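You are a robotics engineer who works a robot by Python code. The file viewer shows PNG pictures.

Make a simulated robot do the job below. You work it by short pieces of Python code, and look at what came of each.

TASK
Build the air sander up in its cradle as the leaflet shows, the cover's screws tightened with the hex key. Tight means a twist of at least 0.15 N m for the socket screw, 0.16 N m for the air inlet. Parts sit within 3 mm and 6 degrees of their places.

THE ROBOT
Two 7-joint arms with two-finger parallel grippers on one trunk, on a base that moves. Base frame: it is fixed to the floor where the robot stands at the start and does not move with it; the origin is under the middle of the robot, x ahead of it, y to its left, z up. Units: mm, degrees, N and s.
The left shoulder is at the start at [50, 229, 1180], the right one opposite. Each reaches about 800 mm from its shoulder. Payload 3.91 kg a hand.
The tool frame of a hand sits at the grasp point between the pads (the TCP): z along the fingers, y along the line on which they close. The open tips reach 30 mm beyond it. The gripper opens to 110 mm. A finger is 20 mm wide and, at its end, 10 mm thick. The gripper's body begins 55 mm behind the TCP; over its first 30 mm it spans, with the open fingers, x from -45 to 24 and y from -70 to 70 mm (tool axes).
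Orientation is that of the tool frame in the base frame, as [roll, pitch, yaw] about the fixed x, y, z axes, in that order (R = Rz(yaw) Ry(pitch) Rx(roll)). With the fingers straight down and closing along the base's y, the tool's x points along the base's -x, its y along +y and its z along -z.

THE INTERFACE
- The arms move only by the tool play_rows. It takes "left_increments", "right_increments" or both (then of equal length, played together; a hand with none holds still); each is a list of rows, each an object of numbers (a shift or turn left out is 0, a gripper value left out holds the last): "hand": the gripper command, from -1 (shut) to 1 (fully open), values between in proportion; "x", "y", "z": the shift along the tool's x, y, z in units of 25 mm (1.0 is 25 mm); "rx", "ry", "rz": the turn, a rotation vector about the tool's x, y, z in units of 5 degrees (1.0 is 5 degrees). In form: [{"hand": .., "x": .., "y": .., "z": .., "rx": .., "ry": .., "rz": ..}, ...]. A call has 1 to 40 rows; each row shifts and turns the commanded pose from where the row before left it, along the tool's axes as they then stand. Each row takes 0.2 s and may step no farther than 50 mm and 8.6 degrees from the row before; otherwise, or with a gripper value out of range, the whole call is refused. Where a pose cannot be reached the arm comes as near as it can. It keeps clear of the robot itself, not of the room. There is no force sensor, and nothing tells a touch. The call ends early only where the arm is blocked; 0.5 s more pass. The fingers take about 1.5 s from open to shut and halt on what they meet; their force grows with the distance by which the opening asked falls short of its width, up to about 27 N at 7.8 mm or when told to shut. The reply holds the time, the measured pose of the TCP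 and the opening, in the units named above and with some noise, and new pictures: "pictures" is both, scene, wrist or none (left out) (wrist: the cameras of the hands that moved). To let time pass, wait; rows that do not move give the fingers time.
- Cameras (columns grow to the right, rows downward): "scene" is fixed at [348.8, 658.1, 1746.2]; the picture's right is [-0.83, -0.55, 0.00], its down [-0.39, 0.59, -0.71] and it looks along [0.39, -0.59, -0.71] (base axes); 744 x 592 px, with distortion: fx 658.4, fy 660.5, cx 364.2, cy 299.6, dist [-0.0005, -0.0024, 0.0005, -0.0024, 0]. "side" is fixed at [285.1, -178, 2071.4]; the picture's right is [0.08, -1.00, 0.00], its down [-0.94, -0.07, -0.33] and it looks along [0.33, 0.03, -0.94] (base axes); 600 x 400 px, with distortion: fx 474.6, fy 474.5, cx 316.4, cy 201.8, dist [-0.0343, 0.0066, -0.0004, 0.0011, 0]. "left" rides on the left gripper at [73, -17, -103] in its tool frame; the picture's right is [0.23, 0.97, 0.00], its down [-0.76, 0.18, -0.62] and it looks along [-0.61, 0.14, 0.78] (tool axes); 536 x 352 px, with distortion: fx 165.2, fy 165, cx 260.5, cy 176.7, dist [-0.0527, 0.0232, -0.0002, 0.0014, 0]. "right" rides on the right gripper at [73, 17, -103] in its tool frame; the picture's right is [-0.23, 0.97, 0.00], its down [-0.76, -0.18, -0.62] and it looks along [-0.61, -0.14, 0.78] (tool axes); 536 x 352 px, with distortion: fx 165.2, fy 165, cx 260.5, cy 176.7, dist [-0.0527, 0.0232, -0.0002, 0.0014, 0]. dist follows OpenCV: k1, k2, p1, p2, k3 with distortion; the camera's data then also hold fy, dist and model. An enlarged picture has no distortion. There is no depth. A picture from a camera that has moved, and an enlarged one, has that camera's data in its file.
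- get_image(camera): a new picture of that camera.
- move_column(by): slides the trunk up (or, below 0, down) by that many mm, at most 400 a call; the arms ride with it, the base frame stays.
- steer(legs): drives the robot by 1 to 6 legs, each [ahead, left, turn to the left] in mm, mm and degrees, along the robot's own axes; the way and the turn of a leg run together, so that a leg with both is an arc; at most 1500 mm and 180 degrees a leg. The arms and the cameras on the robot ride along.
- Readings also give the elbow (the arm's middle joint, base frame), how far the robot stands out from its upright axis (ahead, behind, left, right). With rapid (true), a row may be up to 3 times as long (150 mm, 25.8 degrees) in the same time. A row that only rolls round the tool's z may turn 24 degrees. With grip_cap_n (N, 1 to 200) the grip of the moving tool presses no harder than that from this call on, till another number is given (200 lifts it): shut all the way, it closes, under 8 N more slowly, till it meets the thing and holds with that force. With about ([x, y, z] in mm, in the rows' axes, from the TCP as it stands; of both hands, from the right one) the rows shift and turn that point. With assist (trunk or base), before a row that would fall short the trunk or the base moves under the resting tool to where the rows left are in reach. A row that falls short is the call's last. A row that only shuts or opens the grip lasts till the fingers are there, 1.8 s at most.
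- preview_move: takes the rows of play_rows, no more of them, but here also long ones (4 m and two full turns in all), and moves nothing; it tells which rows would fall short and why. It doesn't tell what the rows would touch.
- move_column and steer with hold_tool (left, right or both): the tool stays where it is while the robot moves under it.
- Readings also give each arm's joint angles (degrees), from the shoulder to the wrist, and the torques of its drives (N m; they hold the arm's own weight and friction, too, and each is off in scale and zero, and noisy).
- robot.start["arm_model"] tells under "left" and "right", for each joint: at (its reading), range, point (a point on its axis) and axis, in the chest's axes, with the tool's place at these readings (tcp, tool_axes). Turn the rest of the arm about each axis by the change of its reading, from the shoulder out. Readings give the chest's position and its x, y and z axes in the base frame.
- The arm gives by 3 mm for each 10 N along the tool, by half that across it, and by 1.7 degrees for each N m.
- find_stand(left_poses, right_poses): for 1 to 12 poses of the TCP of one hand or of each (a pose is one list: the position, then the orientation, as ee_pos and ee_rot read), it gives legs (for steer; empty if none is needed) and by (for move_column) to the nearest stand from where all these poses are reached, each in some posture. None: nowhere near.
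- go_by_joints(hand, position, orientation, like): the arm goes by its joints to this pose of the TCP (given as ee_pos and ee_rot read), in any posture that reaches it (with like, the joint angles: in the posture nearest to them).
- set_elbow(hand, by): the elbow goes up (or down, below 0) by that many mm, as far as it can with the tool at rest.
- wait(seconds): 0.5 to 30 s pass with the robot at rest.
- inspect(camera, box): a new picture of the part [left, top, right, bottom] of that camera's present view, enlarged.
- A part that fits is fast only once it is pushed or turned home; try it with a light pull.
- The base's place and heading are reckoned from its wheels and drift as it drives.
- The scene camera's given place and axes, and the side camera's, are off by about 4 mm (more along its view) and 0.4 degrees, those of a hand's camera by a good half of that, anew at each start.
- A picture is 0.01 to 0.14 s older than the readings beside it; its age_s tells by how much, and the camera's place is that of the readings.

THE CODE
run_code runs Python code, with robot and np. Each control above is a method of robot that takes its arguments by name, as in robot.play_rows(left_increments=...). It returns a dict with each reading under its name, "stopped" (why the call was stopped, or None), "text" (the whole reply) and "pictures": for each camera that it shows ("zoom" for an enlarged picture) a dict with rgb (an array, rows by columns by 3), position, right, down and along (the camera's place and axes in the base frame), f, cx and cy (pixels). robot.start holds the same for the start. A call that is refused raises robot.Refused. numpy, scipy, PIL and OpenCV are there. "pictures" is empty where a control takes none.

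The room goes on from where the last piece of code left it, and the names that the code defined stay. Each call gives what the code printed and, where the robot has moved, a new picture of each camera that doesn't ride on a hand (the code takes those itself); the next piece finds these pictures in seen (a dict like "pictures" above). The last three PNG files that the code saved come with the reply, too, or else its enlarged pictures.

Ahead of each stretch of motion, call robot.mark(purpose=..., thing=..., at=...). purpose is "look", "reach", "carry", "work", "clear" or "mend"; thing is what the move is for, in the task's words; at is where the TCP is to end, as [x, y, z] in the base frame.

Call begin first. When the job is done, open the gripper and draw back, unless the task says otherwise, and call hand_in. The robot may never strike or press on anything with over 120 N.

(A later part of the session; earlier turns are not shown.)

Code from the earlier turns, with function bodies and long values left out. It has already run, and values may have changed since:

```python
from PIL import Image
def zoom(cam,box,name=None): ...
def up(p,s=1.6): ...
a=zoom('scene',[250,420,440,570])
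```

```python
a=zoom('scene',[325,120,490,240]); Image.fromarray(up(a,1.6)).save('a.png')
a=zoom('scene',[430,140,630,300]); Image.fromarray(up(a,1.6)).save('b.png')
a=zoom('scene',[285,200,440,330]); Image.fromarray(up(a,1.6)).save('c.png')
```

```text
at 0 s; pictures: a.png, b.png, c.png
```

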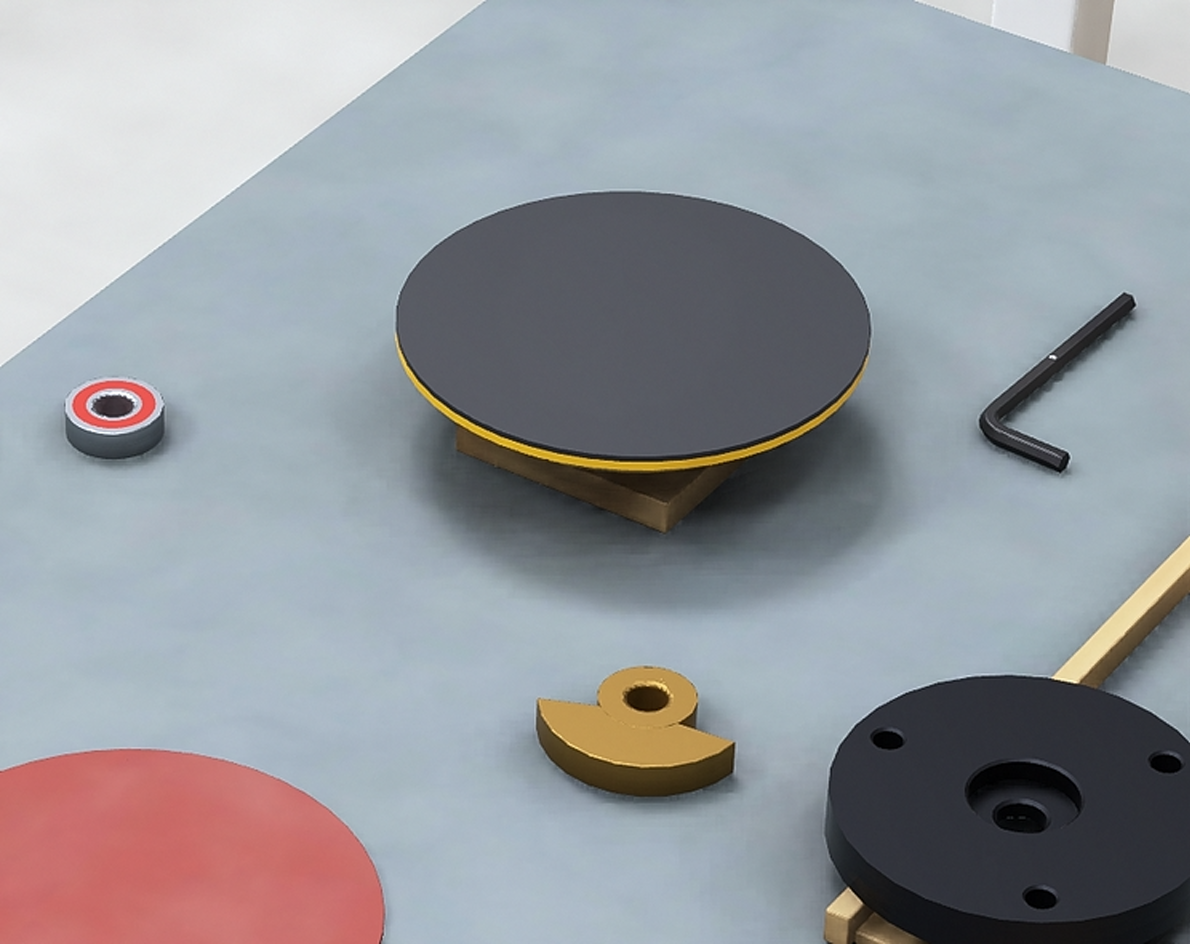

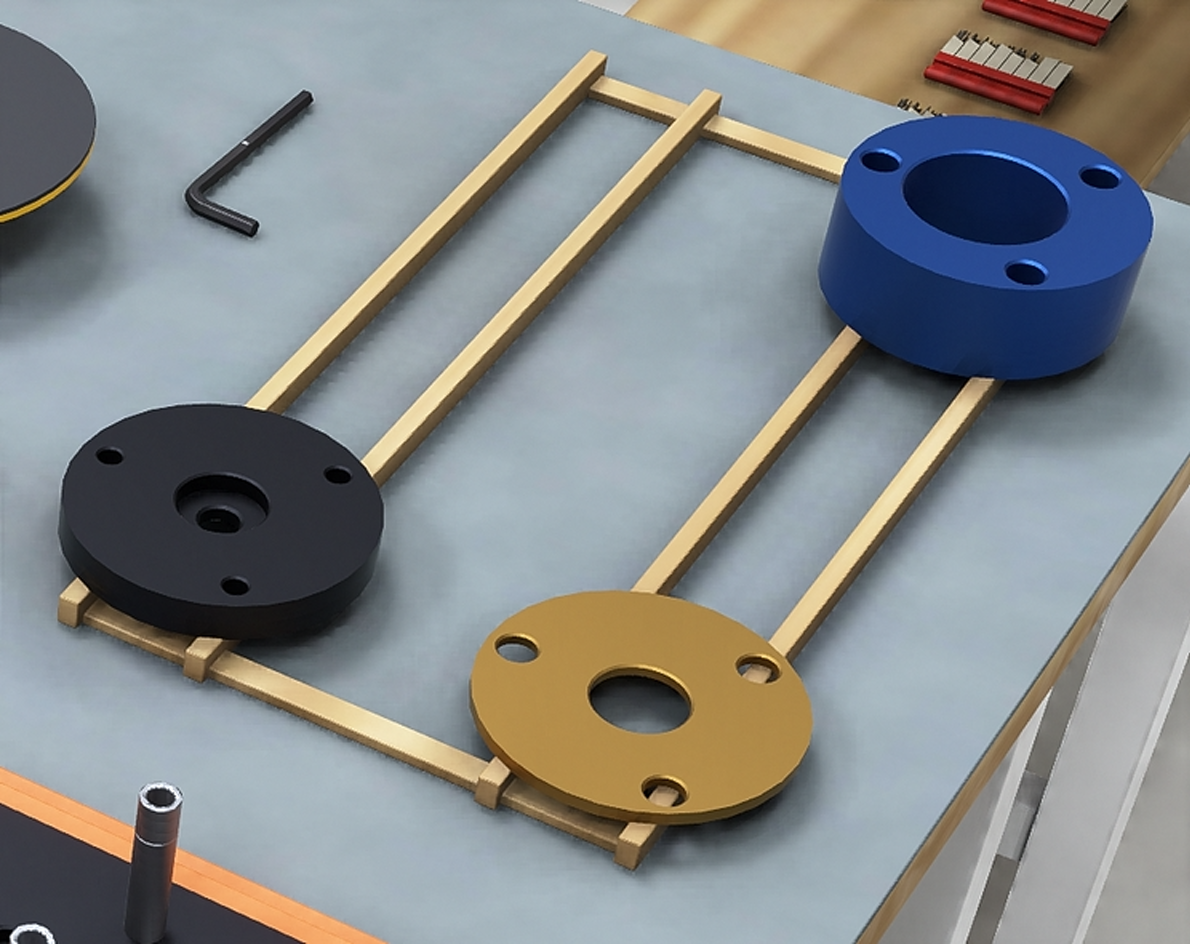

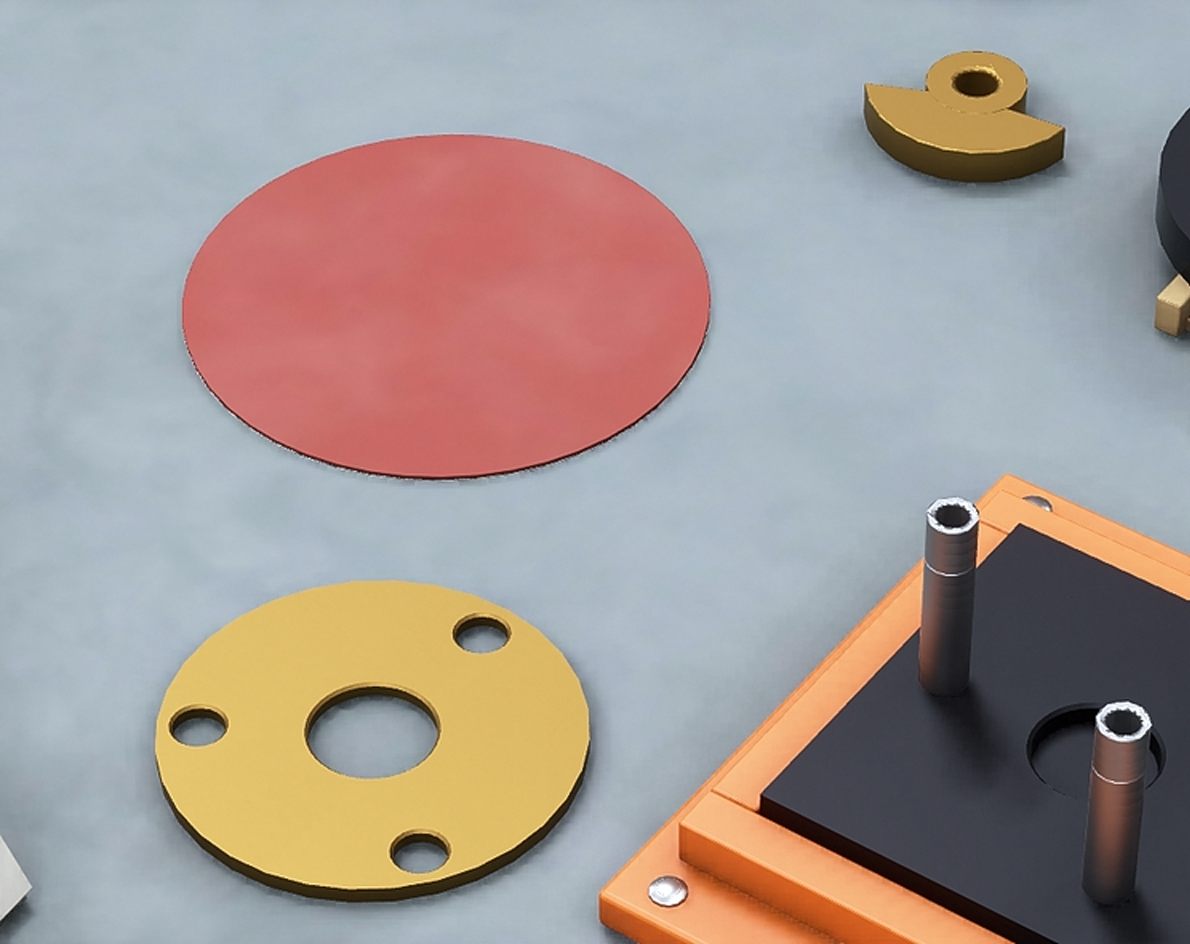

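```python
a=zoom('side',[250,85,370,165]); Image.fromarray(up(a,2)).save('a.png')
a=zoom('side',[365,65,500,170]); Image.fromarray(up(a,2)).save('b.png')
a=zoom('side',[150,65,245,128]); Image.fromarray(up(a,2)).save('c.png')
import time
print(robot.start['pictures'].keys())
for k,p in robot.start['pictures'].items(): print(k,{a:b for a,b in p.items() if a!='rgb'})
```

```text
dict_keys(['scene', 'right', 'left', 'side'])
scene {'position': array([ 348.8,  658.1, 1746.2]), 'right': array([-0.832 , -0.5547,  0.    ]), 'down': array([-0.3925,  0.5887, -0.7067]), 'along': array([ 0.392 , -0.588 , -0.7075]), 'f': 658.4, 'cx': 364.2, 'cy': 299.6, 'fy': 660.5, 'dist': array([-0.0005, -0.0024,  0.0005, -0.0024,  0.    ]), 'model': 'radial', 'age_s': 0.114}
right {'position': array([ 290. , -184.7, 1284.6]), 'right': array([0.2266, 0.974 , 0.0018]), 'down': array([ 0.7618, -0.1784,  0.6228]), 'along': array([ 0.6069, -0.1398, -0.7823]), 'f': 165.2, 'cx': 260.5, 'cy': 176.7, 'fy': 165.0, 'dist': array([-0.0527,  0.0232, -0.0002,  0.0014,  0.    ]), 'model': 'radial', 'age_s': 0.044}
left {'position': array([ 199.9,  353.2, 1226. ]), 'right': array([-0.2288,  0.9734,  0.0012]), 'down': array([0.7607, 0.178 , 0.6242]), 'along': array([ 0.6074,  0.1437, -0.7813]), 'f': 165.2, 'cx': 260.5, 'cy': 176.7, 'fy': 165.0, 'dist': array([-0.0527,  0.0232, -0.0002,  0.0014,  0.    ]), 'model': 'radial', 'age_s': 0.04}
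side {'position': array([ 285.1, -178. , 2071.4]), 'right': array([ 0.0755, -0.9971,  0.    ]), 'down': array([-0.9398, -0.0712, -0.3341]), 'along': array([ 0.3332,  0.0252, -0.9425]), 'f': 474.6, 'cx': 316.4, 'cy': 201.8, 'fy': 474.5, 'dist': array([-0.0343,  0.0066, -0.0004,  0.0011,  0.    ]), 'model': 'radial', 'age_s': 0.095}
at 0 s; pictures: a.png, b.png, c.png
```

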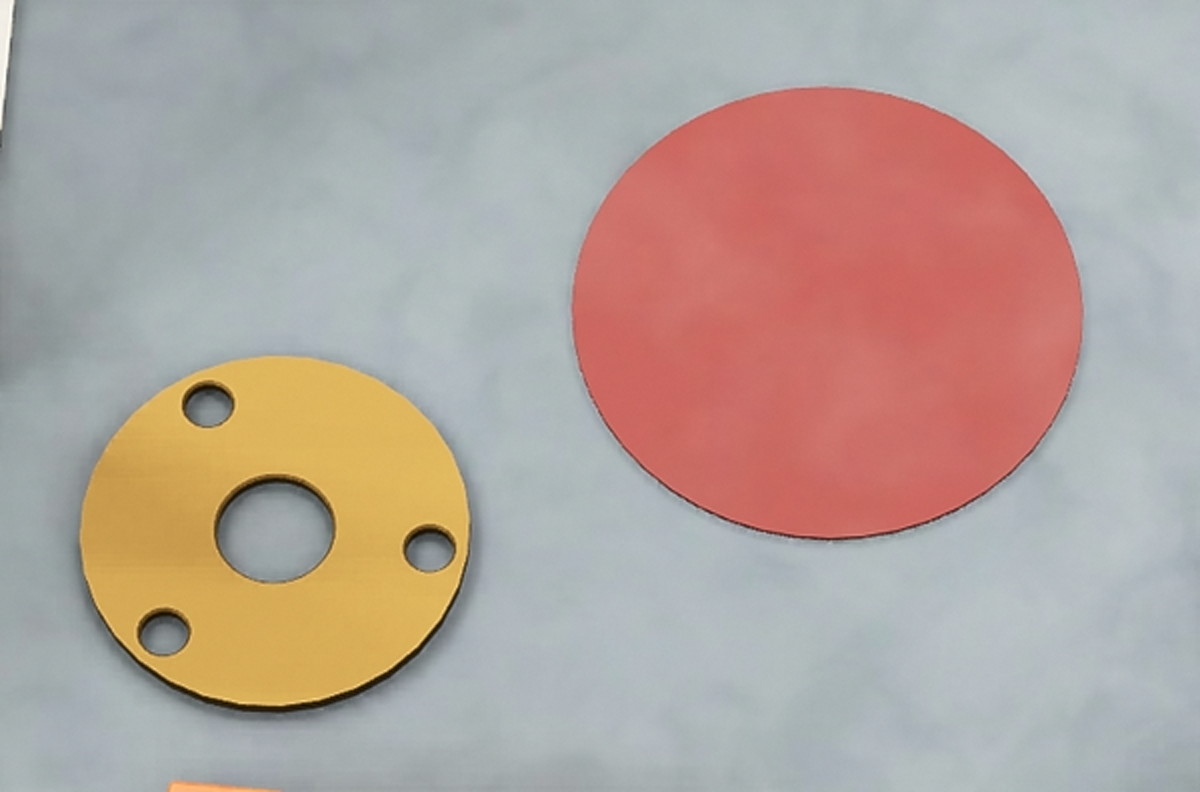

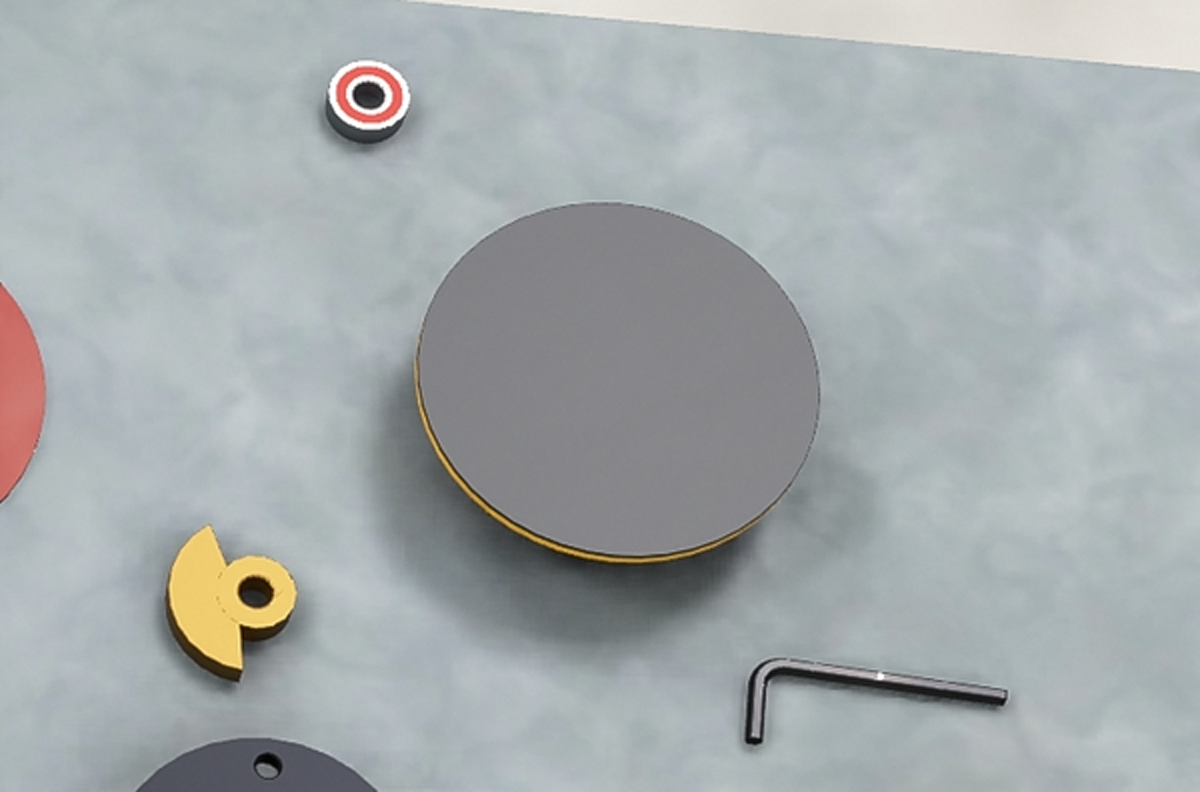

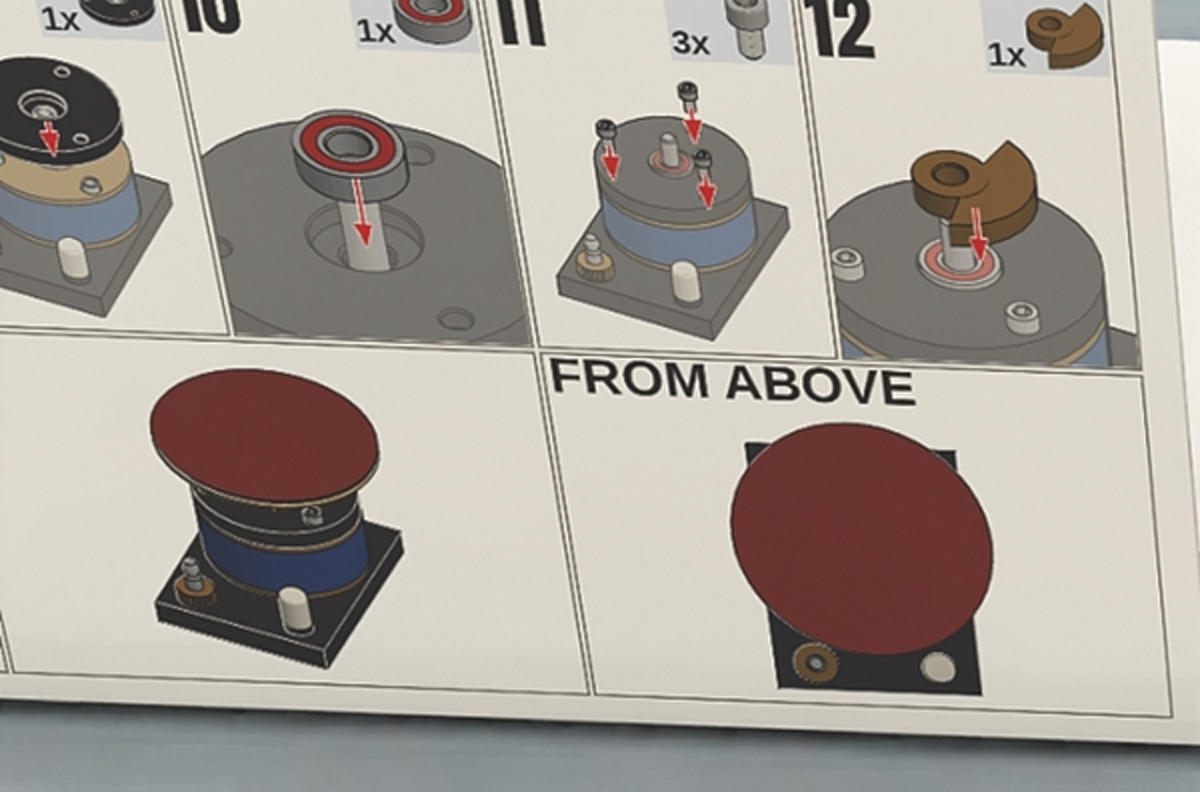

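```python
lib = r'''
import numpy as np, cv2, pickle, time
from PIL import Image
from scipy.spatial.transform import Rotation as Rot
from scipy.optimize import least_squares
from scipy.ndimage import map_coordinates, gaussian_filter
np.set_printoptions(precision=2,suppress=True,linewidth=160)
def A(*x): return np.array(x,float)
def camR(p):
    M=np.array([p['right'],p['down'],p['along']],float).T
    u,s,vt=np.linalg.svd(M); return u@vt
def proj(p,X):
    X=np.atleast_2d(np.array(X,float)); c=(X-p['position'])@camR(p)
    x=c[:,0]/c[:,2]; y=c[:,1]/c[:,2]
    if 'dist' in p and p['dist'] is not None:
        k1,k2,p1,p2,k3=p['dist']; r2=x*x+y*y; k=1+k1*r2+k2*r2**2+k3*r2**3
        x,y=x*k+2*p1*x*y+p2*(r2+2*x*x), y*k+p1*(r2+2*y*y)+2*p2*x*y
    return np.stack([p['f']*x+p['cx'],p.get('fy',p['f'])*y+p['cy']],1)
def ray(p,uv):
    u,v=uv
    x=(u-p['cx'])/p['f']; y=(v-p['cy'])/p.get('fy',p['f'])
    if 'dist' in p and p['dist'] is not None:
        k1,k2,p1,p2,k3=p['dist']; x0,y0=x,y
        for i in range(30):
            r2=x*x+y*y; k=1+k1*r2+k2*r2**2+k3*r2**3
            x=(x0-2*p1*x*y-p2*(r2+2*x*x))/k; y=(y0-p1*(r2+2*y*y)-2*p2*x*y)/k
    d=camR(p)@A(x,y,1); return d/np.linalg.norm(d)
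def onz(p,uv,z):
    d=ray(p,uv); o=np.array(p['position'],float); return o+d*(z-o[2])/d[2]
def tri(obs):
    M=np.zeros((3,3)); b=np.zeros(3)
    for p,uv in obs:
        d=ray(p,uv); P=np.eye(3)-np.outer(d,d); M+=P; b+=P@p['position']
    X=np.linalg.solve(M,b)
    e=[np.linalg.norm(np.cross(X-p['position'],ray(p,uv))) for p,uv in obs]
    return X,np.array(e)
'''
open('lib1.py','w').write(lib); exec(lib)
S0=robot.start['pictures']['scene']; D0=robot.start['pictures']['side']
pts={'bear1':((440.5,411),(223,235)),'postF':((411.5,271),(298,169.5)),'postR':((456.5,275),(309.5,196.5)),'postL':((435,299),(280,193.5)),
'rotor':((384.5,350),(216.5,186.5)),'bear2':((341,171),(401.5,77)),'pad':((413,159),(435,114)),'disc':((342,241.5),(333,116)),'plate2':((333,301),(277,138.5)),
'plate1':((537.5,258.5),(384,240.5)),'cyl':((596,174),(499.5,246.5)),'cover':((467,225.5),(387.5,181.5)),'cw':((414.5,211),(387.5,144)),'s1':((285.5,496),(132.5,188))}
for k,(a,b) in pts.items(): print(k,*tri([(S0,a),(D0,b)]))
Image.fromarray(robot.start['pictures']['right']['rgb']).resize((1072,704)).save('a.png')
Image.fromarray(robot.start['pictures']['left']['rgb']).resize((1072,704)).save('b.png')
```

```text
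bear1 [589.34  86.44 892.48] [3.67 3.67]
postF [755.03 -95.78 966.27] [3.47 3.47]
postR [ 684.62 -130.56  966.17] [3.58 3.58]
postL [686.4  -56.99 967.48] [3.68 3.68]
rotor [687.2   98.61 986.39] [2.51 2.51]
bear2 [1098.01 -364.37  895.22] [4.66 4.66]
pad [ 962.33 -452.17  928.77] [5.06 5.06]
disc [ 961.91 -174.16  882.99] [4.21 4.21]
plate2 [877.1  -23.47 885.61] [4.87 4.87]
plate1 [ 603.95 -326.12  900.19] [3.75 3.75]
cyl [ 597.38 -604.62  940.33] [5. 5.]
cover [ 761.26 -329.65  910.22] [4.73 4.73]
cw [ 881.3  -328.91  894.73] [2.51 2.51]
s1 [694.87 340.58 907.37] [3.32 3.32]
at 0 s; pictures: a.png, b.png
```

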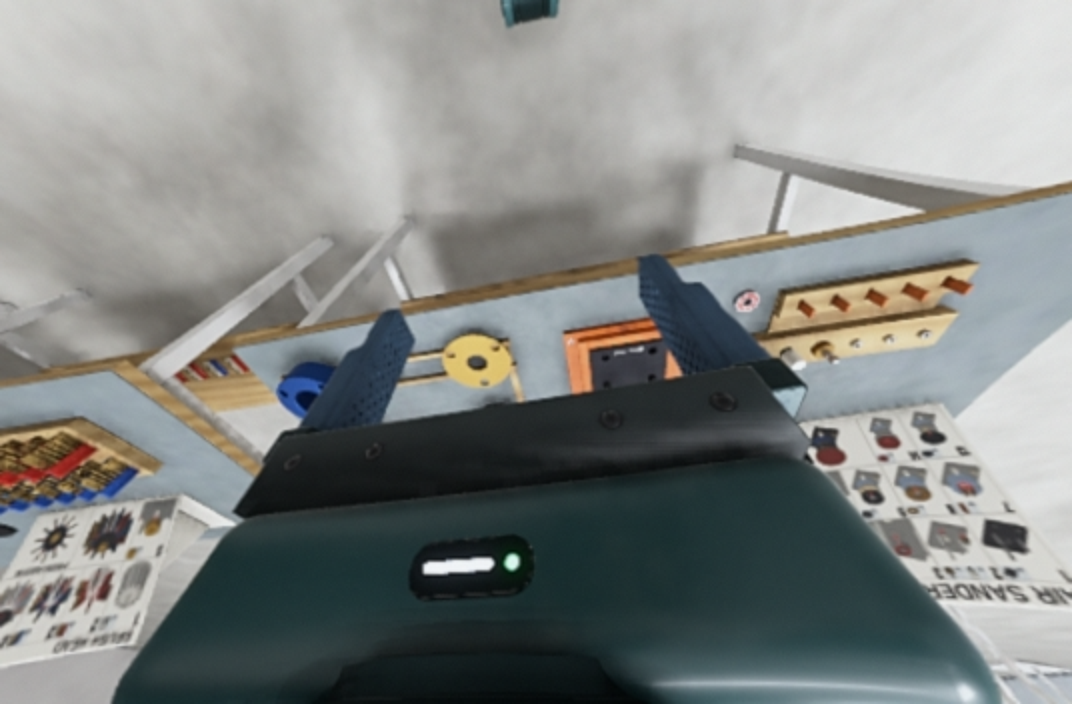

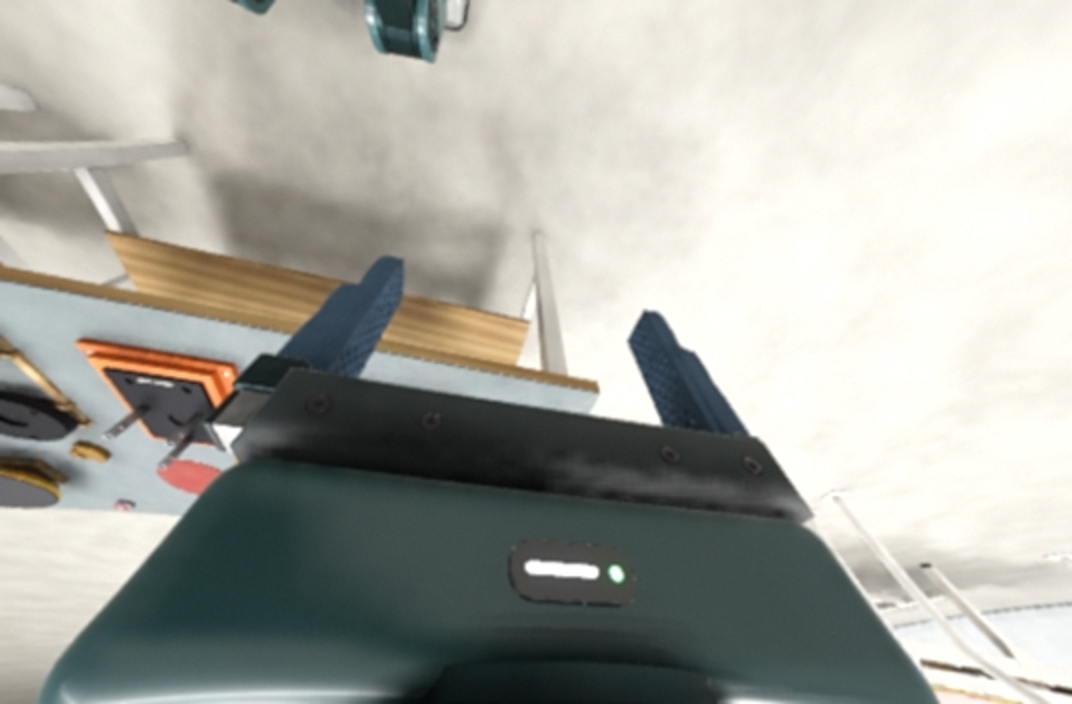

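```python
lib = r'''
SZ={'scene':(744,592),'side':(600,400),'left':(536,352),'right':(536,352)}
FIX={'scene':robot.start['pictures']['scene'],'side':robot.start['pictures']['side']}
def zuv(cam,uv,mag=6,n=1):
    W,H=SZ[cam]; w=W/mag; h=H/mag
    l=float(np.clip(uv[0]-w/2,0,W-w)); t=float(np.clip(uv[1]-h/2,0,H-h))
    ps=[robot.inspect(camera=cam,box=[l,t,l+w,t+h])['pictures']['zoom'] for i in range(n)]
    p=dict(ps[0]); p['cam']=cam
    if n>1:
        p['rgb']=np.mean([q['rgb'].astype(float) for q in ps],0).round().astype(np.uint8)
    return p
def zat(cam,X,mag=6,n=1):
    base=FIX[cam] if cam in FIX else robot.get_image(camera=cam)['pictures'][cam]
    return zuv(cam,proj(base,X)[0],mag,n)
def circ(c,r,a=None,n=90):
    if a is None: a=np.linspace(0,360,n,endpoint=False)
    a=np.radians(a); return np.array(c,float)+r*np.stack([np.cos(a),np.sin(a),0*a],1)
def edgepts(p,c,r,a=None,w=4,sig=0.8,minc=4,pol=0,ch=None):
    if a is None: a=np.arange(0,360,4.)
    a=np.array(a,float)
    U=proj(p,circ(c,r,a)); T=proj(p,circ(c,r,a+0.5))-U; T/=np.linalg.norm(T,axis=1)[:,None]
    N=np.stack([T[:,1],-T[:,0]],1); O=proj(p,circ(c,r+0.1,a))-U; N*=np.sign((N*O).sum(1))[:,None]
    return edgesearch(p,U,N,w,sig,minc,pol,ch)
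def edgesearch(p,U,N,w=4,sig=0.8,minc=4,pol=0,ch=None):
    im=p['rgb'].astype(float)
    if ch is not None: im=(im@np.array(ch,float))[...,None]
    im=gaussian_filter(im,(sig,sig,0)); s=np.arange(-w-0.5,w+0.51,0.25)
    P=U[:,None,:]+s[None,:,None]*N[:,None,:]
    V=np.stack([map_coordinates(im[...,k],[P[...,1],P[...,0]],order=1,mode='nearest') for k in range(im.shape[2])],-1)
    G=(V[:,4:]-V[:,:-4]); sm=s[2:-2]
    g=np.linalg.norm(G,axis=2)/np.sqrt(im.shape[2]) if pol==0 else pol*G.mean(2)
    out=[]
    H,W=im.shape[:2]
    for i in range(len(U)):
        k=g[i].argmax()
        if k==0 or k==len(sm)-1 or g[i,k]<minc: continue
        if not(2<U[i,0]<W-3 and 2<U[i,1]<H-3): continue
        lo=k; hi=k
        while lo>0 and g[i,lo-1]>0.6*g[i,k] and g[i,lo-1]<=g[i,lo]*1.05: lo-=1
        while hi<len(sm)-1 and g[i,hi+1]>0.6*g[i,k] and g[i,hi+1]<=g[i,hi]*1.05: hi+=1
        ww=g[i,lo:hi+1]-0.6*g[i,k]; out.append(U[i]+N[i]*(ww@sm[lo:hi+1])/ww.sum())
    return np.array(out).reshape(-1,2)
def rays(p,UV):
    UV=np.atleast_2d(UV)
    if p.get('dist') is not None: return np.array([ray(p,u) for u in UV])
    d=np.stack([(UV[:,0]-p['cx'])/p['f'],(UV[:,1]-p['cy'])/p['f'],np.ones(len(UV))],1)@camR(p).T
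    return d/np.linalg.norm(d,axis=1)[:,None]
def onzs(p,UV,z):
    d=rays(p,UV); o=np.array(p['position'],float); return o+d*((z-o[2])/d[:,2])[:,None]
def fitc(p,c,r,a=None,ws=(8,4,2.5),fixr=False,**kw):
    """circle on the plane z=c[2], one picture. gives centre, radius, rms, points"""
    c=np.array(c,float)
    for w in ws:
        E=edgepts(p,c,r,a,w,**kw)
        if len(E)<5: return c,r,9,E
        Q=onzs(p,E,c[2])[:,:2]
        f=lambda v: np.linalg.norm(Q-v[:2],axis=1)-(r if fixr else v[2])
        s=least_squares(f,[c[0],c[1],r],loss='cauchy',f_scale=0.2)
        c[:2]=s.x[:2]; r=r if fixr else s.x[2]
    return c,r,np.median(np.abs(s.fun))*1.48,E
def show(p,name,s=1.5,curves=(),pts=(),crop=None,grid=0,gain=1,gamma=1):
    im=p['rgb'] if isinstance(p,dict) else p; o=A(0,0)
    if gain!=1 or gamma!=1: im=np.clip(255*(im/255.)**gamma*gain,0,255).astype(np.uint8)
    if crop is not None:
        l,t,r,b=[int(v) for v in crop]; l=max(l,0); t=max(t,0); im=im[t:b,l:r]; o=A(l,t)
    im=cv2.resize(im,None,fx=s,fy=s,interpolation=cv2.INTER_CUBIC).copy()
    tf=lambda U:(np.atleast_2d(U)-o+0.5)*s-0.5
    cols=[(0,255,0),(255,0,255),(0,255,255),(255,255,0),(255,0,0)]
    for i,C in enumerate(curves):
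        U=tf(proj(p,C))
        for u in U:
            if np.abs(u).max()<1e4: cv2.circle(im,(int(round(u[0]*16)),int(round(u[1]*16))),12,cols[i%5],-1,cv2.LINE_AA,4)
    for i,U in enumerate(pts):
        if len(U)==0: continue
        for u in tf(U): cv2.circle(im,(int(round(u[0]*16)),int(round(u[1]*16))),16,cols[(i+4)%5],-1,cv2.LINE_AA,4)
    if grid:
        H,W=im.shape[:2]
        for x in range(int(np.ceil(o[0]/grid))*grid,int(o[0]+W/s),grid):
            u=int(tf([x,0])[0,0]); cv2.line(im,(u,0),(u,8),(255,0,255),1); cv2.putText(im,str(x),(u+2,20),0,0.4,(255,0,255),1)
        for y in range(int(np.ceil(o[1]/grid))*grid,int(o[1]+H/s),grid):
            v=int(tf([0,y])[0,1]); cv2.line(im,(0,v),(8,v),(255,0,255),1); cv2.putText(im,str(y),(10,v+4),0,0.4,(255,0,255),1)
    if name: Image.fromarray(im).save(name)
    return im
def tile(ims,name,cols=None):
    cols=cols or len(ims); h=max(i.shape[0] for i in ims); w=max(i.shape[1] for i in ims); rows=-(-len(ims)//cols)
    T=np.zeros((h*rows,w*cols,3),np.uint8)
    for k,i in enumerate(ims): T[k//cols*h:k//cols*h+i.shape[0],k%cols*w:k%cols*w+i.shape[1]]=i
    Image.fromarray(T).save(name)
'''
open('lib2.py','w').write(lib); exec(lib)
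t0=time.time()
Z0={}
for k,(a,b) in pts.items():
    Z0[k]=(zuv('scene',a),zuv('side',b))
print(time.time()-t0, Z0['pad'][0]['f'],Z0['pad'][1]['f'],Z0['pad'][0]['rgb'].shape,Z0['pad'][1]['rgb'].shape)
guess={'bear1':16,'bear2':16,'pad':74,'disc':74,'plate2':56,'plate1':56,'cyl':56,'cover':56,'postF':6,'postR':6,'postL':6}
ims=[]
for k,r0 in guess.items():
    X,_=tri([(S0,pts[k][0]),(D0,pts[k][1])])
    res=[]
    for j in (0,1):
        p=Z0[k][j]; c=onz(FIX[p['cam']],pts[k][j],X[2])
        c,r,e,E=fitc(p,c,r0,ws=(10,5,2.5) if r0>20 else (4,2.5))
        res.append((c,r,e)); ims.append(show(p,None,0.5,pts=[E]))
    print(k,res)
tile(ims[:16],'a.png',4)
```

```text
31.440500736236572 3942.0 2793.9 (590, 744, 3) (396, 600, 3)
bear1 [(array([584.62,  87.79, 892.48]), np.float64(15.569823402103252), np.float64(0.1342678193808014)), (array([593.36,  85.2 , 892.48]), np.float64(15.54985477831343), np.float64(0.11072358182991777))]
bear2 [(array([1093.  , -361.97,  895.22]), np.float64(14.795258692869591), np.float64(0.17353083654281343)), (array([1103.19, -365.45,  895.22]), np.float64(15.537132472776463), np.float64(0.11327755322710885))]
pad [(array([ 956.55, -450.39,  928.77]), np.float64(73.99184591153829), np.float64(0.27965469913693025)), (array([ 966.55, -452.67,  928.77]), np.float64(73.27222444373103), np.float64(0.17324263343739774))]
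disc [(array([ 957.26, -173.85,  882.99]), np.float64(73.91076585609375), np.float64(0.30521086238368184)), (array([ 966.34, -173.52,  882.99]), np.float64(73.94757365363417), np.float64(0.1803793846314099))]
plate2 [(array([873.88, -22.43, 885.61]), np.float64(54.98454144004286), np.float64(0.20201336172968623)), (array([883.12, -22.27, 885.61]), np.float64(54.94982422267769), np.float64(0.09516858092635402))]
plate1 [(array([ 599.76, -325.9 ,  900.19]), np.float64(55.11224679030784), np.float64(0.25499789755383373)), (array([ 609.1 , -325.97,  900.19]), np.float64(54.77529547872512), np.float64(0.09549544135580704))]
cyl [(array([ 589.22, -605.11,  940.33]), np.float64(55.036874623156244), np.float64(0.28515989292884514)), (array([ 599.07, -607.71,  940.33]), np.float64(54.47055882165495), np.float64(0.10043311479238426))]
cover [(array([ 756.61, -329.78,  910.22]), np.float64(55.141924407983296), np.float64(0.2116443629915571)), (array([ 765.64, -330.29,  910.22]), np.float64(54.81925410024529), np.float64(0.10898652722699055))]
postF [(array([751.07, -94.79, 966.27]), np.float64(6.154423278462753), np.float64(0.15391589467256128)), (array([758.68, -95.09, 966.27]), np.float64(5.143482999296709), np.float64(0.2418534841570171))]
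postR [(array([ 680.1 , -128.47,  966.17]), np.float64(5.253190082740364), np.float64(0.21354903748073145)), (array([ 689.06, -129.96,  966.17]), np.float64(5.277640442764736), np.float64(0.21058680634259283))]
postL [(array([682.01, -55.45, 967.48]), np.float64(6.294078669187487), np.float64(0.1761494794398432)), (array([690.14, -57.55, 967.48]), np.float64(5.1544996207305775), np.float64(0.3184362292583394))]
at 0 s; pictures: a.png
```

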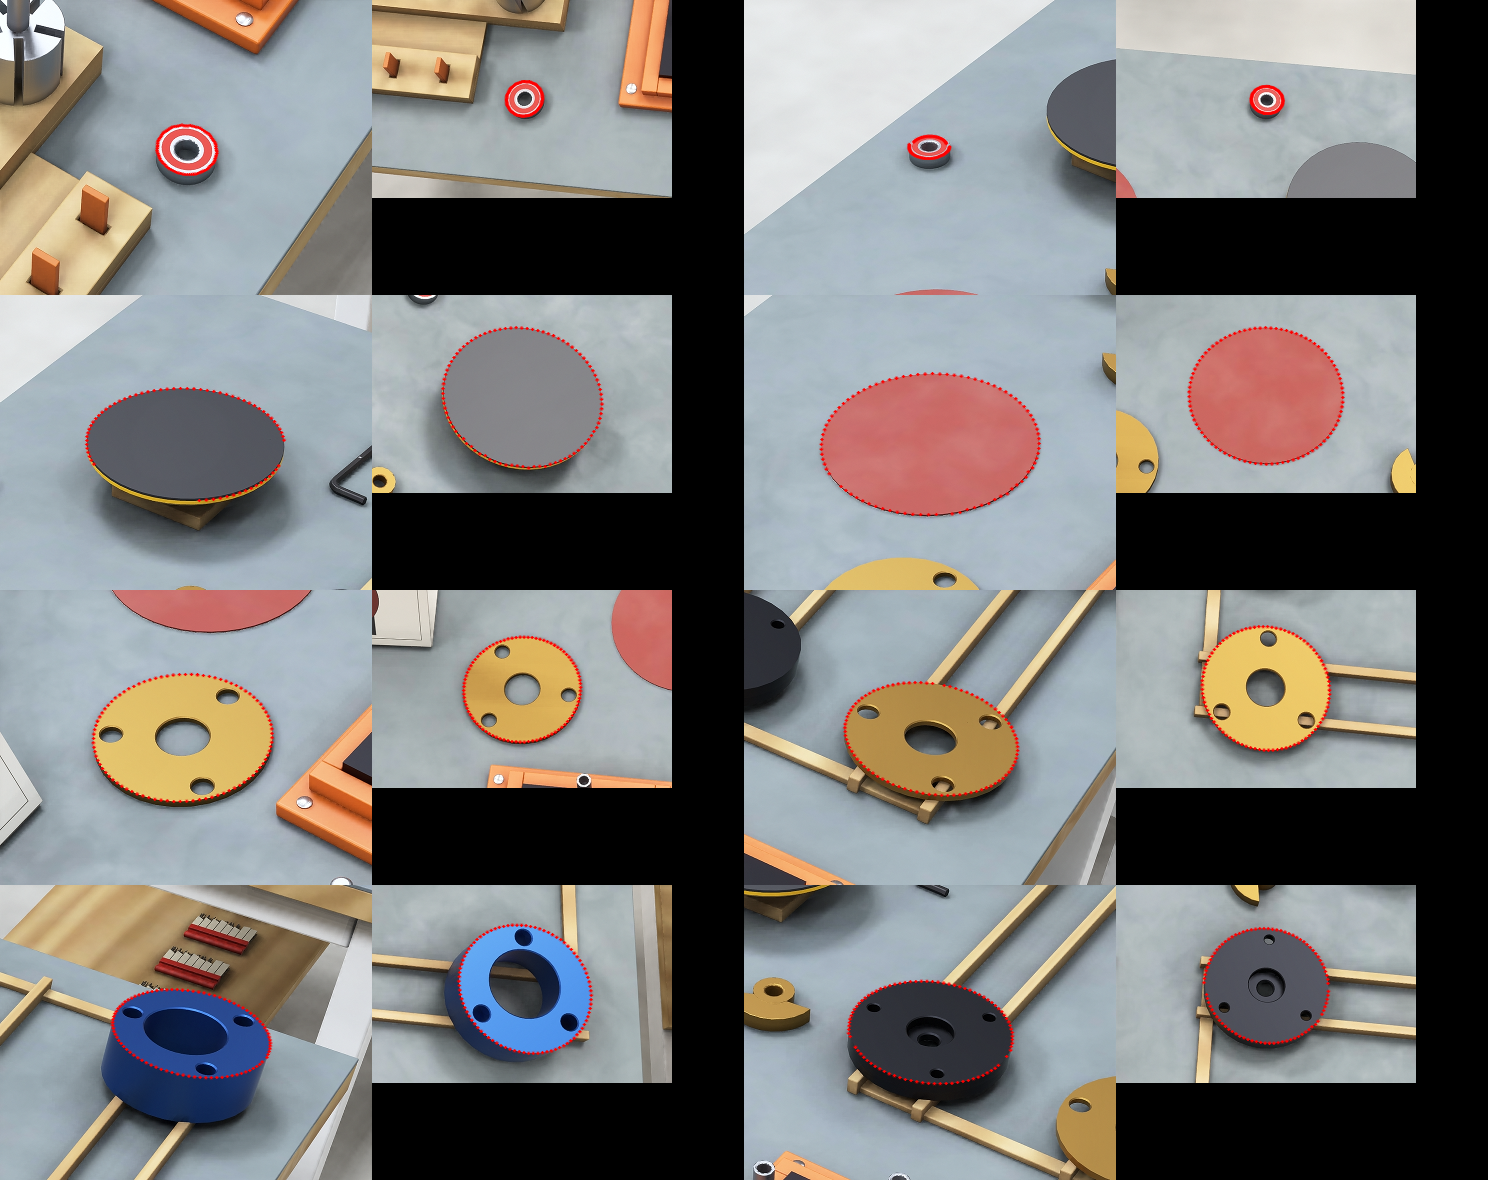

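```python
for uv in [(46,244),(540,294),(529,76),(240,51)]: print(onz(D0,uv,881))
for uv in [(378,590),(652,183),(411,101),(0,405)]: print(onz(S0,uv,881))
pr=robot.inspect(camera='right',box=[130,0,536,267])['pictures']['zoom']; show(pr,'a.png',2)
pl=robot.inspect(camera='left',box=[0,0,400,263])['pictures']['zoom']; show(pl,'b.png',2)
ps=robot.inspect(camera='scene',box=[444,0,744,300])['pictures']['zoom']; show(ps,'c.png',1.5)
for nm,pose in {'bear2':[1098,-364,912,180,0,180],'bear2t':[1080,-364,905,180,35,180],'cradle':[710,-95,1000,180,0,180],'cyl':[594,-606,950,180,0,180],'key':[840,-540,912,180,0,180],'plate2':[877,-23,912,180,0,180]}.items():
    try:
        r=robot.find_stand(right_poses=[pose]); print(nm,r['text'])
    except Exception as e: print(nm,e)
```

```text
[535.79 549.4  881.  ]
[ 503.44 -723.46  881.  ]
[1147.62 -743.88  881.  ]
[1169.36  120.06  881.  ]
[520.2  368.19 881.  ]
[ 492.09 -731.93  881.  ]
[1136.9  -748.93  881.  ]
[1180.42  458.98  881.  ]
bear2 legs: [[375.0, -300.0, 0.0], [0.0, 0.0, 90.0]]
by: -200.0
bear2t legs: [[300.0, -150.0, 0.0], [0.0, 0.0, 60.0]]
by: 0.0
cradle legs: [[225.0, 0.0, 0.0]]
by: 0.0
cyl legs: [[150.0, -150.0, 0.0]]
by: 0.0
key legs: [[375.0, -75.0, 0.0]]
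by: 0.0
plate2 legs: [[375.0, 75.0, 0.0]]
by: 0.0
at 0 s; pictures: scene, side, a.png, b.png, c.png
```

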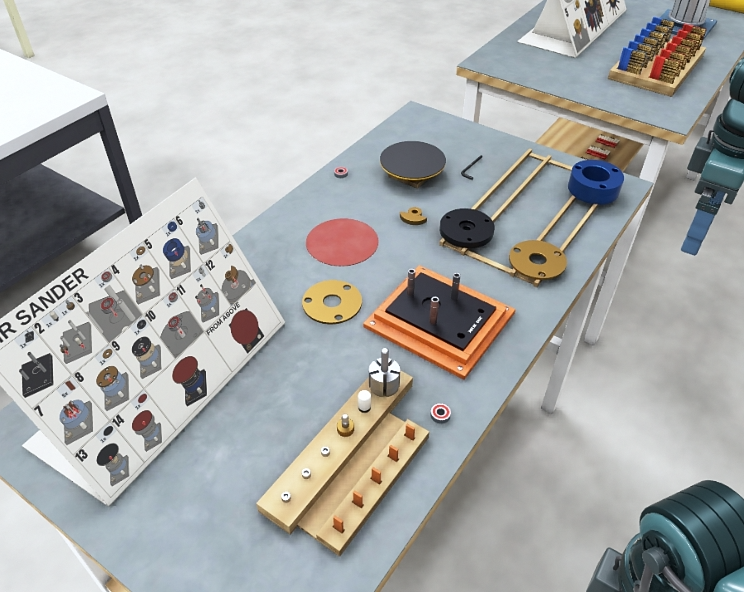

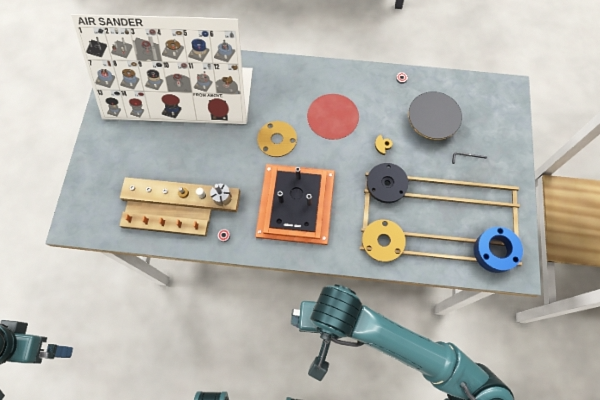

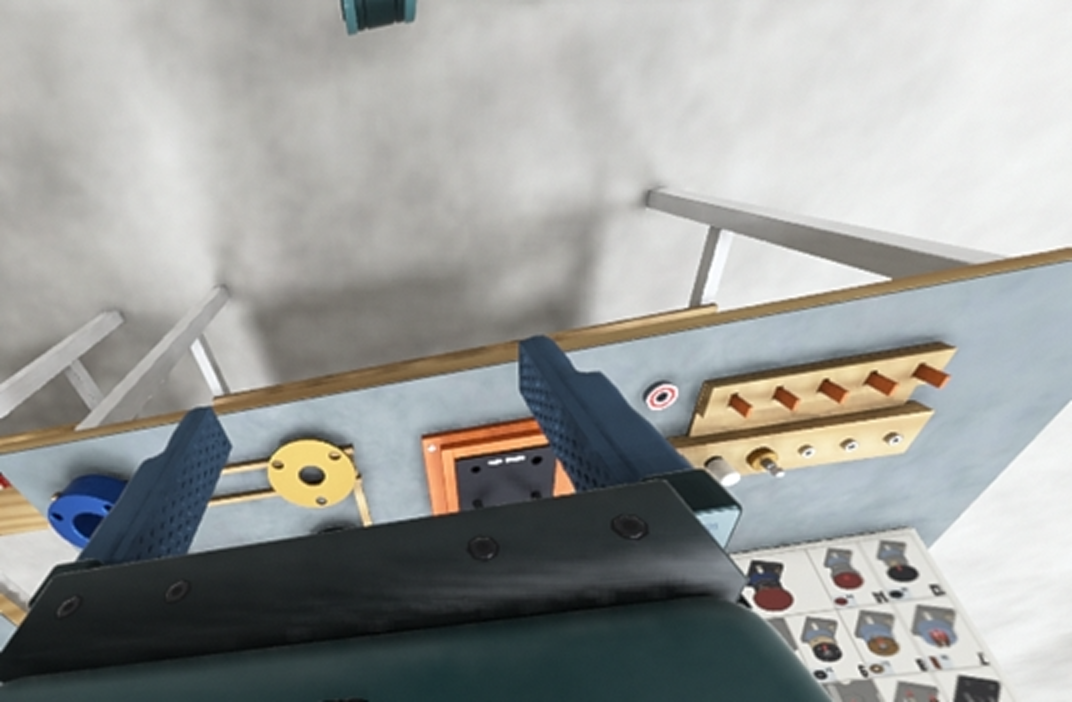

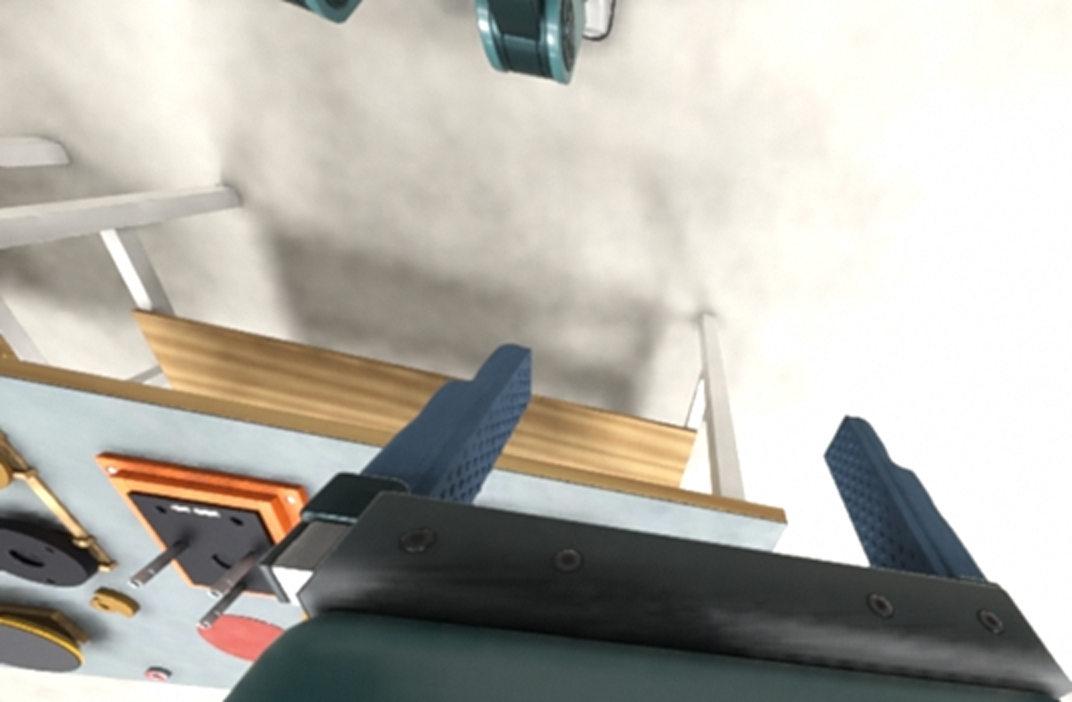

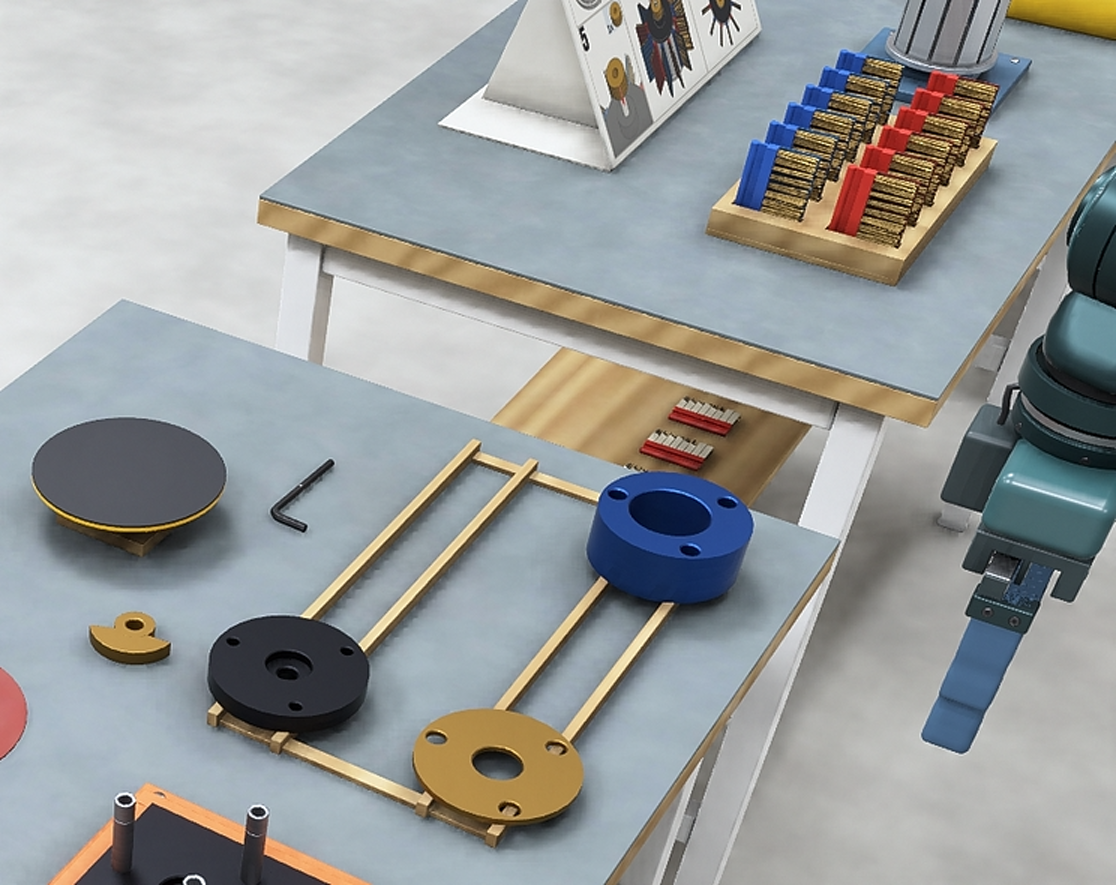

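```python
h=lambda u,v:((u+.5)/2-.5,(v+.5)/2-.5)
print('legL',tri([(pl,h(708,315)),(pr,h(652,198))]))
print('legR',tri([(pl,h(235,196)),(pr,h(222,292))]))
X,e=tri([(pl,h(697,430)),(pr,h(716,305))]); print('shelfL',X,e)
print('shelfR',onz(pl,h(135,310),X[2]))
for z in (0,60,100): print('wheel',z,onz(pl,h(565,82),z),onz(pl,h(490,68),z),onz(pl,h(340,20),z),onz(pr,h(350,33),z),onz(pr,h(412,20),z))
lib=r'''
AM=robot.start['arm_model']
def _rot(ax,a):
    x,y,z=ax; c=np.cos(a); s=np.sin(a); C=1-c
    return np.array([[c+x*x*C,x*y*C-z*s,x*z*C+y*s],[y*x*C+z*s,c+y*y*C,y*z*C-x*s],[z*x*C-y*s,z*y*C+x*s,c+z*z*C]])
_AM={h:dict(at=np.array(m['at']),P=np.array(m['point']),ax=np.array(m['axis'])/np.linalg.norm(m['axis'],axis=1)[:,None],tcp=np.array(m['tcp']),T=np.array(m['tool_axes']).T,rg=np.array(m['range'])) for h,m in AM.items()}
def fk(hand,q,full=False):
    m=_AM[hand]; R=np.eye(3); t=np.zeros(3); P=[];AX=[]
    for i in range(7):
        P.append(R@m['P'][i]+t); AX.append(R@m['ax'][i])
        Ri=_rot(m['ax'][i],np.radians(q[i]-m['at'][i])); t=t+R@(m['P'][i]-Ri@m['P'][i]); R=R@Ri
    p=R@m['tcp']+t
    if full: return p,R@m['T'],np.array(P),np.array(AX)
    return p,R@m['T']
def jac(hand,q):
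    p,R,P,AX=fk(hand,q,True); return np.vstack([np.cross(AX,p-P).T,AX.T])
def ik(hand,p,R,q0,margin=2,wq=0.01):
    rg=_AM[hand]['rg']; lo=rg[:,0]+margin; hi=rg[:,1]-margin; q0=np.clip(q0,lo+1e-3,hi-1e-3)
    def f(q):
        a,B=fk(hand,q); return np.r_[a-p,Rot.from_matrix(B@R.T).as_rotvec()*200,wq*(q-q0)]
    def J(q):
        j=jac(hand,q)*np.pi/180; j[3:]*=200; return np.vstack([j,wq*np.eye(7)])
    s=least_squares(f,q0,jac=J,bounds=(lo,hi),max_nfev=60)
    return s.x,np.linalg.norm(s.fun[:6])
def RPY(r): return Rot.from_euler('xyz',r,degrees=True).as_matrix()
def toRPY(R): return Rot.from_matrix(R).as_euler('xyz',degrees=True)
def Rz(a): return Rot.from_euler('z',a,degrees=True).as_matrix()
def Ry(a): return Rot.from_euler('y',a,degrees=True).as_matrix()
def Rx(a): return Rot.from_euler('x',a,degrees=True).as_matrix()
RD=np.diag([-1.,1,-1])
def down(yaw=0,tilt=0):
    """fingers down; yaw turns about base z (0: camera toward -x, closing along y); tilt>0 swings the tips away from the camera side"""
    return Rz(yaw)@Ry(-tilt)@RD
'''
open('lib3.py','w').write(lib); exec(lib)
for hnd in ('left','right'):
    print(fk(hnd,robot.start[hnd+'_joint angles']))
    p,R,P,AX=fk(hnd,[0,0,0,0,0,0,0],True); print(p,R,P,AX)
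print(down(0,30))
```

```text
legL (array([596.04, 514.53, -23.92]), array([5.25, 5.25]))
legR (array([ 568.86, -691.83,  -16.32]), array([5.35, 5.35]))
shelfL [777.57 520.34 304.44] [1.78 1.78]
shelfR [ 754.57 -710.82  304.44]
wheel 0 [179.83  87.3    0.  ] [193.74 -66.51   0.  ] [ 189.67 -353.29    0.  ] [ 125.79 -184.06    0.  ] [136.75 -51.14   0.  ]
wheel 60 [180.81 100.32  60.  ] [194.04 -45.97  60.  ] [ 190.17 -318.71   60.  ] [ 133.46 -184.09   60.  ] [143.91 -57.37  60.  ]
wheel 100 [181.46 108.99 100.  ] [194.24 -32.28 100.  ] [ 190.51 -295.66  100.  ] [ 138.58 -184.11  100.  ] [148.68 -61.53 100.  ]
(array([273.64, 370.03, -56.98]), array([[-1.,  0., -0.],
       [ 0.,  1.,  0.],
       [ 0.,  0., -1.]]))
[  49.86  228.94 -800.02] [[-1. -0. -0.]
 [-0.  1.  0.]
 [ 0.  0. -1.]] [[  50.    164.6     0.  ]
 [  50.    229.      0.  ]
 [  50.03  229.01  -93.  ]
 [  69.93  228.96 -309.99]
 [  49.88  228.94 -406.01]
 [  49.89  228.94 -610.02]
 [  49.88  228.94 -665.02]] [[ 0. -1.  0.]
 [ 1.  0. -0.]
 [ 0.  0.  1.]
 [ 0. -1.  0.]
 [ 0. -0.  1.]
 [ 0. -1. -0.]
 [ 0. -0.  1.]]
(array([ 364.06, -202.05,    2.26]), array([[-1., -0., -0.],
       [-0.,  1., -0.],
       [ 0., -0., -1.]]))
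[  50.16 -228.99 -799.94] [[-1. -0.  0.]
 [-0.  1. -0.]
 [-0. -0. -1.]] [[  50.   -164.6     0.  ]
 [  50.   -229.      0.  ]
 [  50.05 -229.02  -92.96]
 [  70.06 -229.   -309.99]
 [  50.05 -229.03 -405.98]
 [  50.11 -229.07 -609.94]
 [  50.12 -229.07 -664.94]] [[ 0. -1.  0.]
 [-1.  0. -0.]
 [ 0. -0. -1.]
 [ 0. -1.  0.]
 [ 0. -0. -1.]
 [ 0. -1.  0.]
 [ 0. -0. -1.]]
[[-0.87  0.    0.5 ]
 [ 0.    1.    0.  ]
 [-0.5   0.   -0.87]]
at 0 s; pictures: none, as the robot has not moved
```

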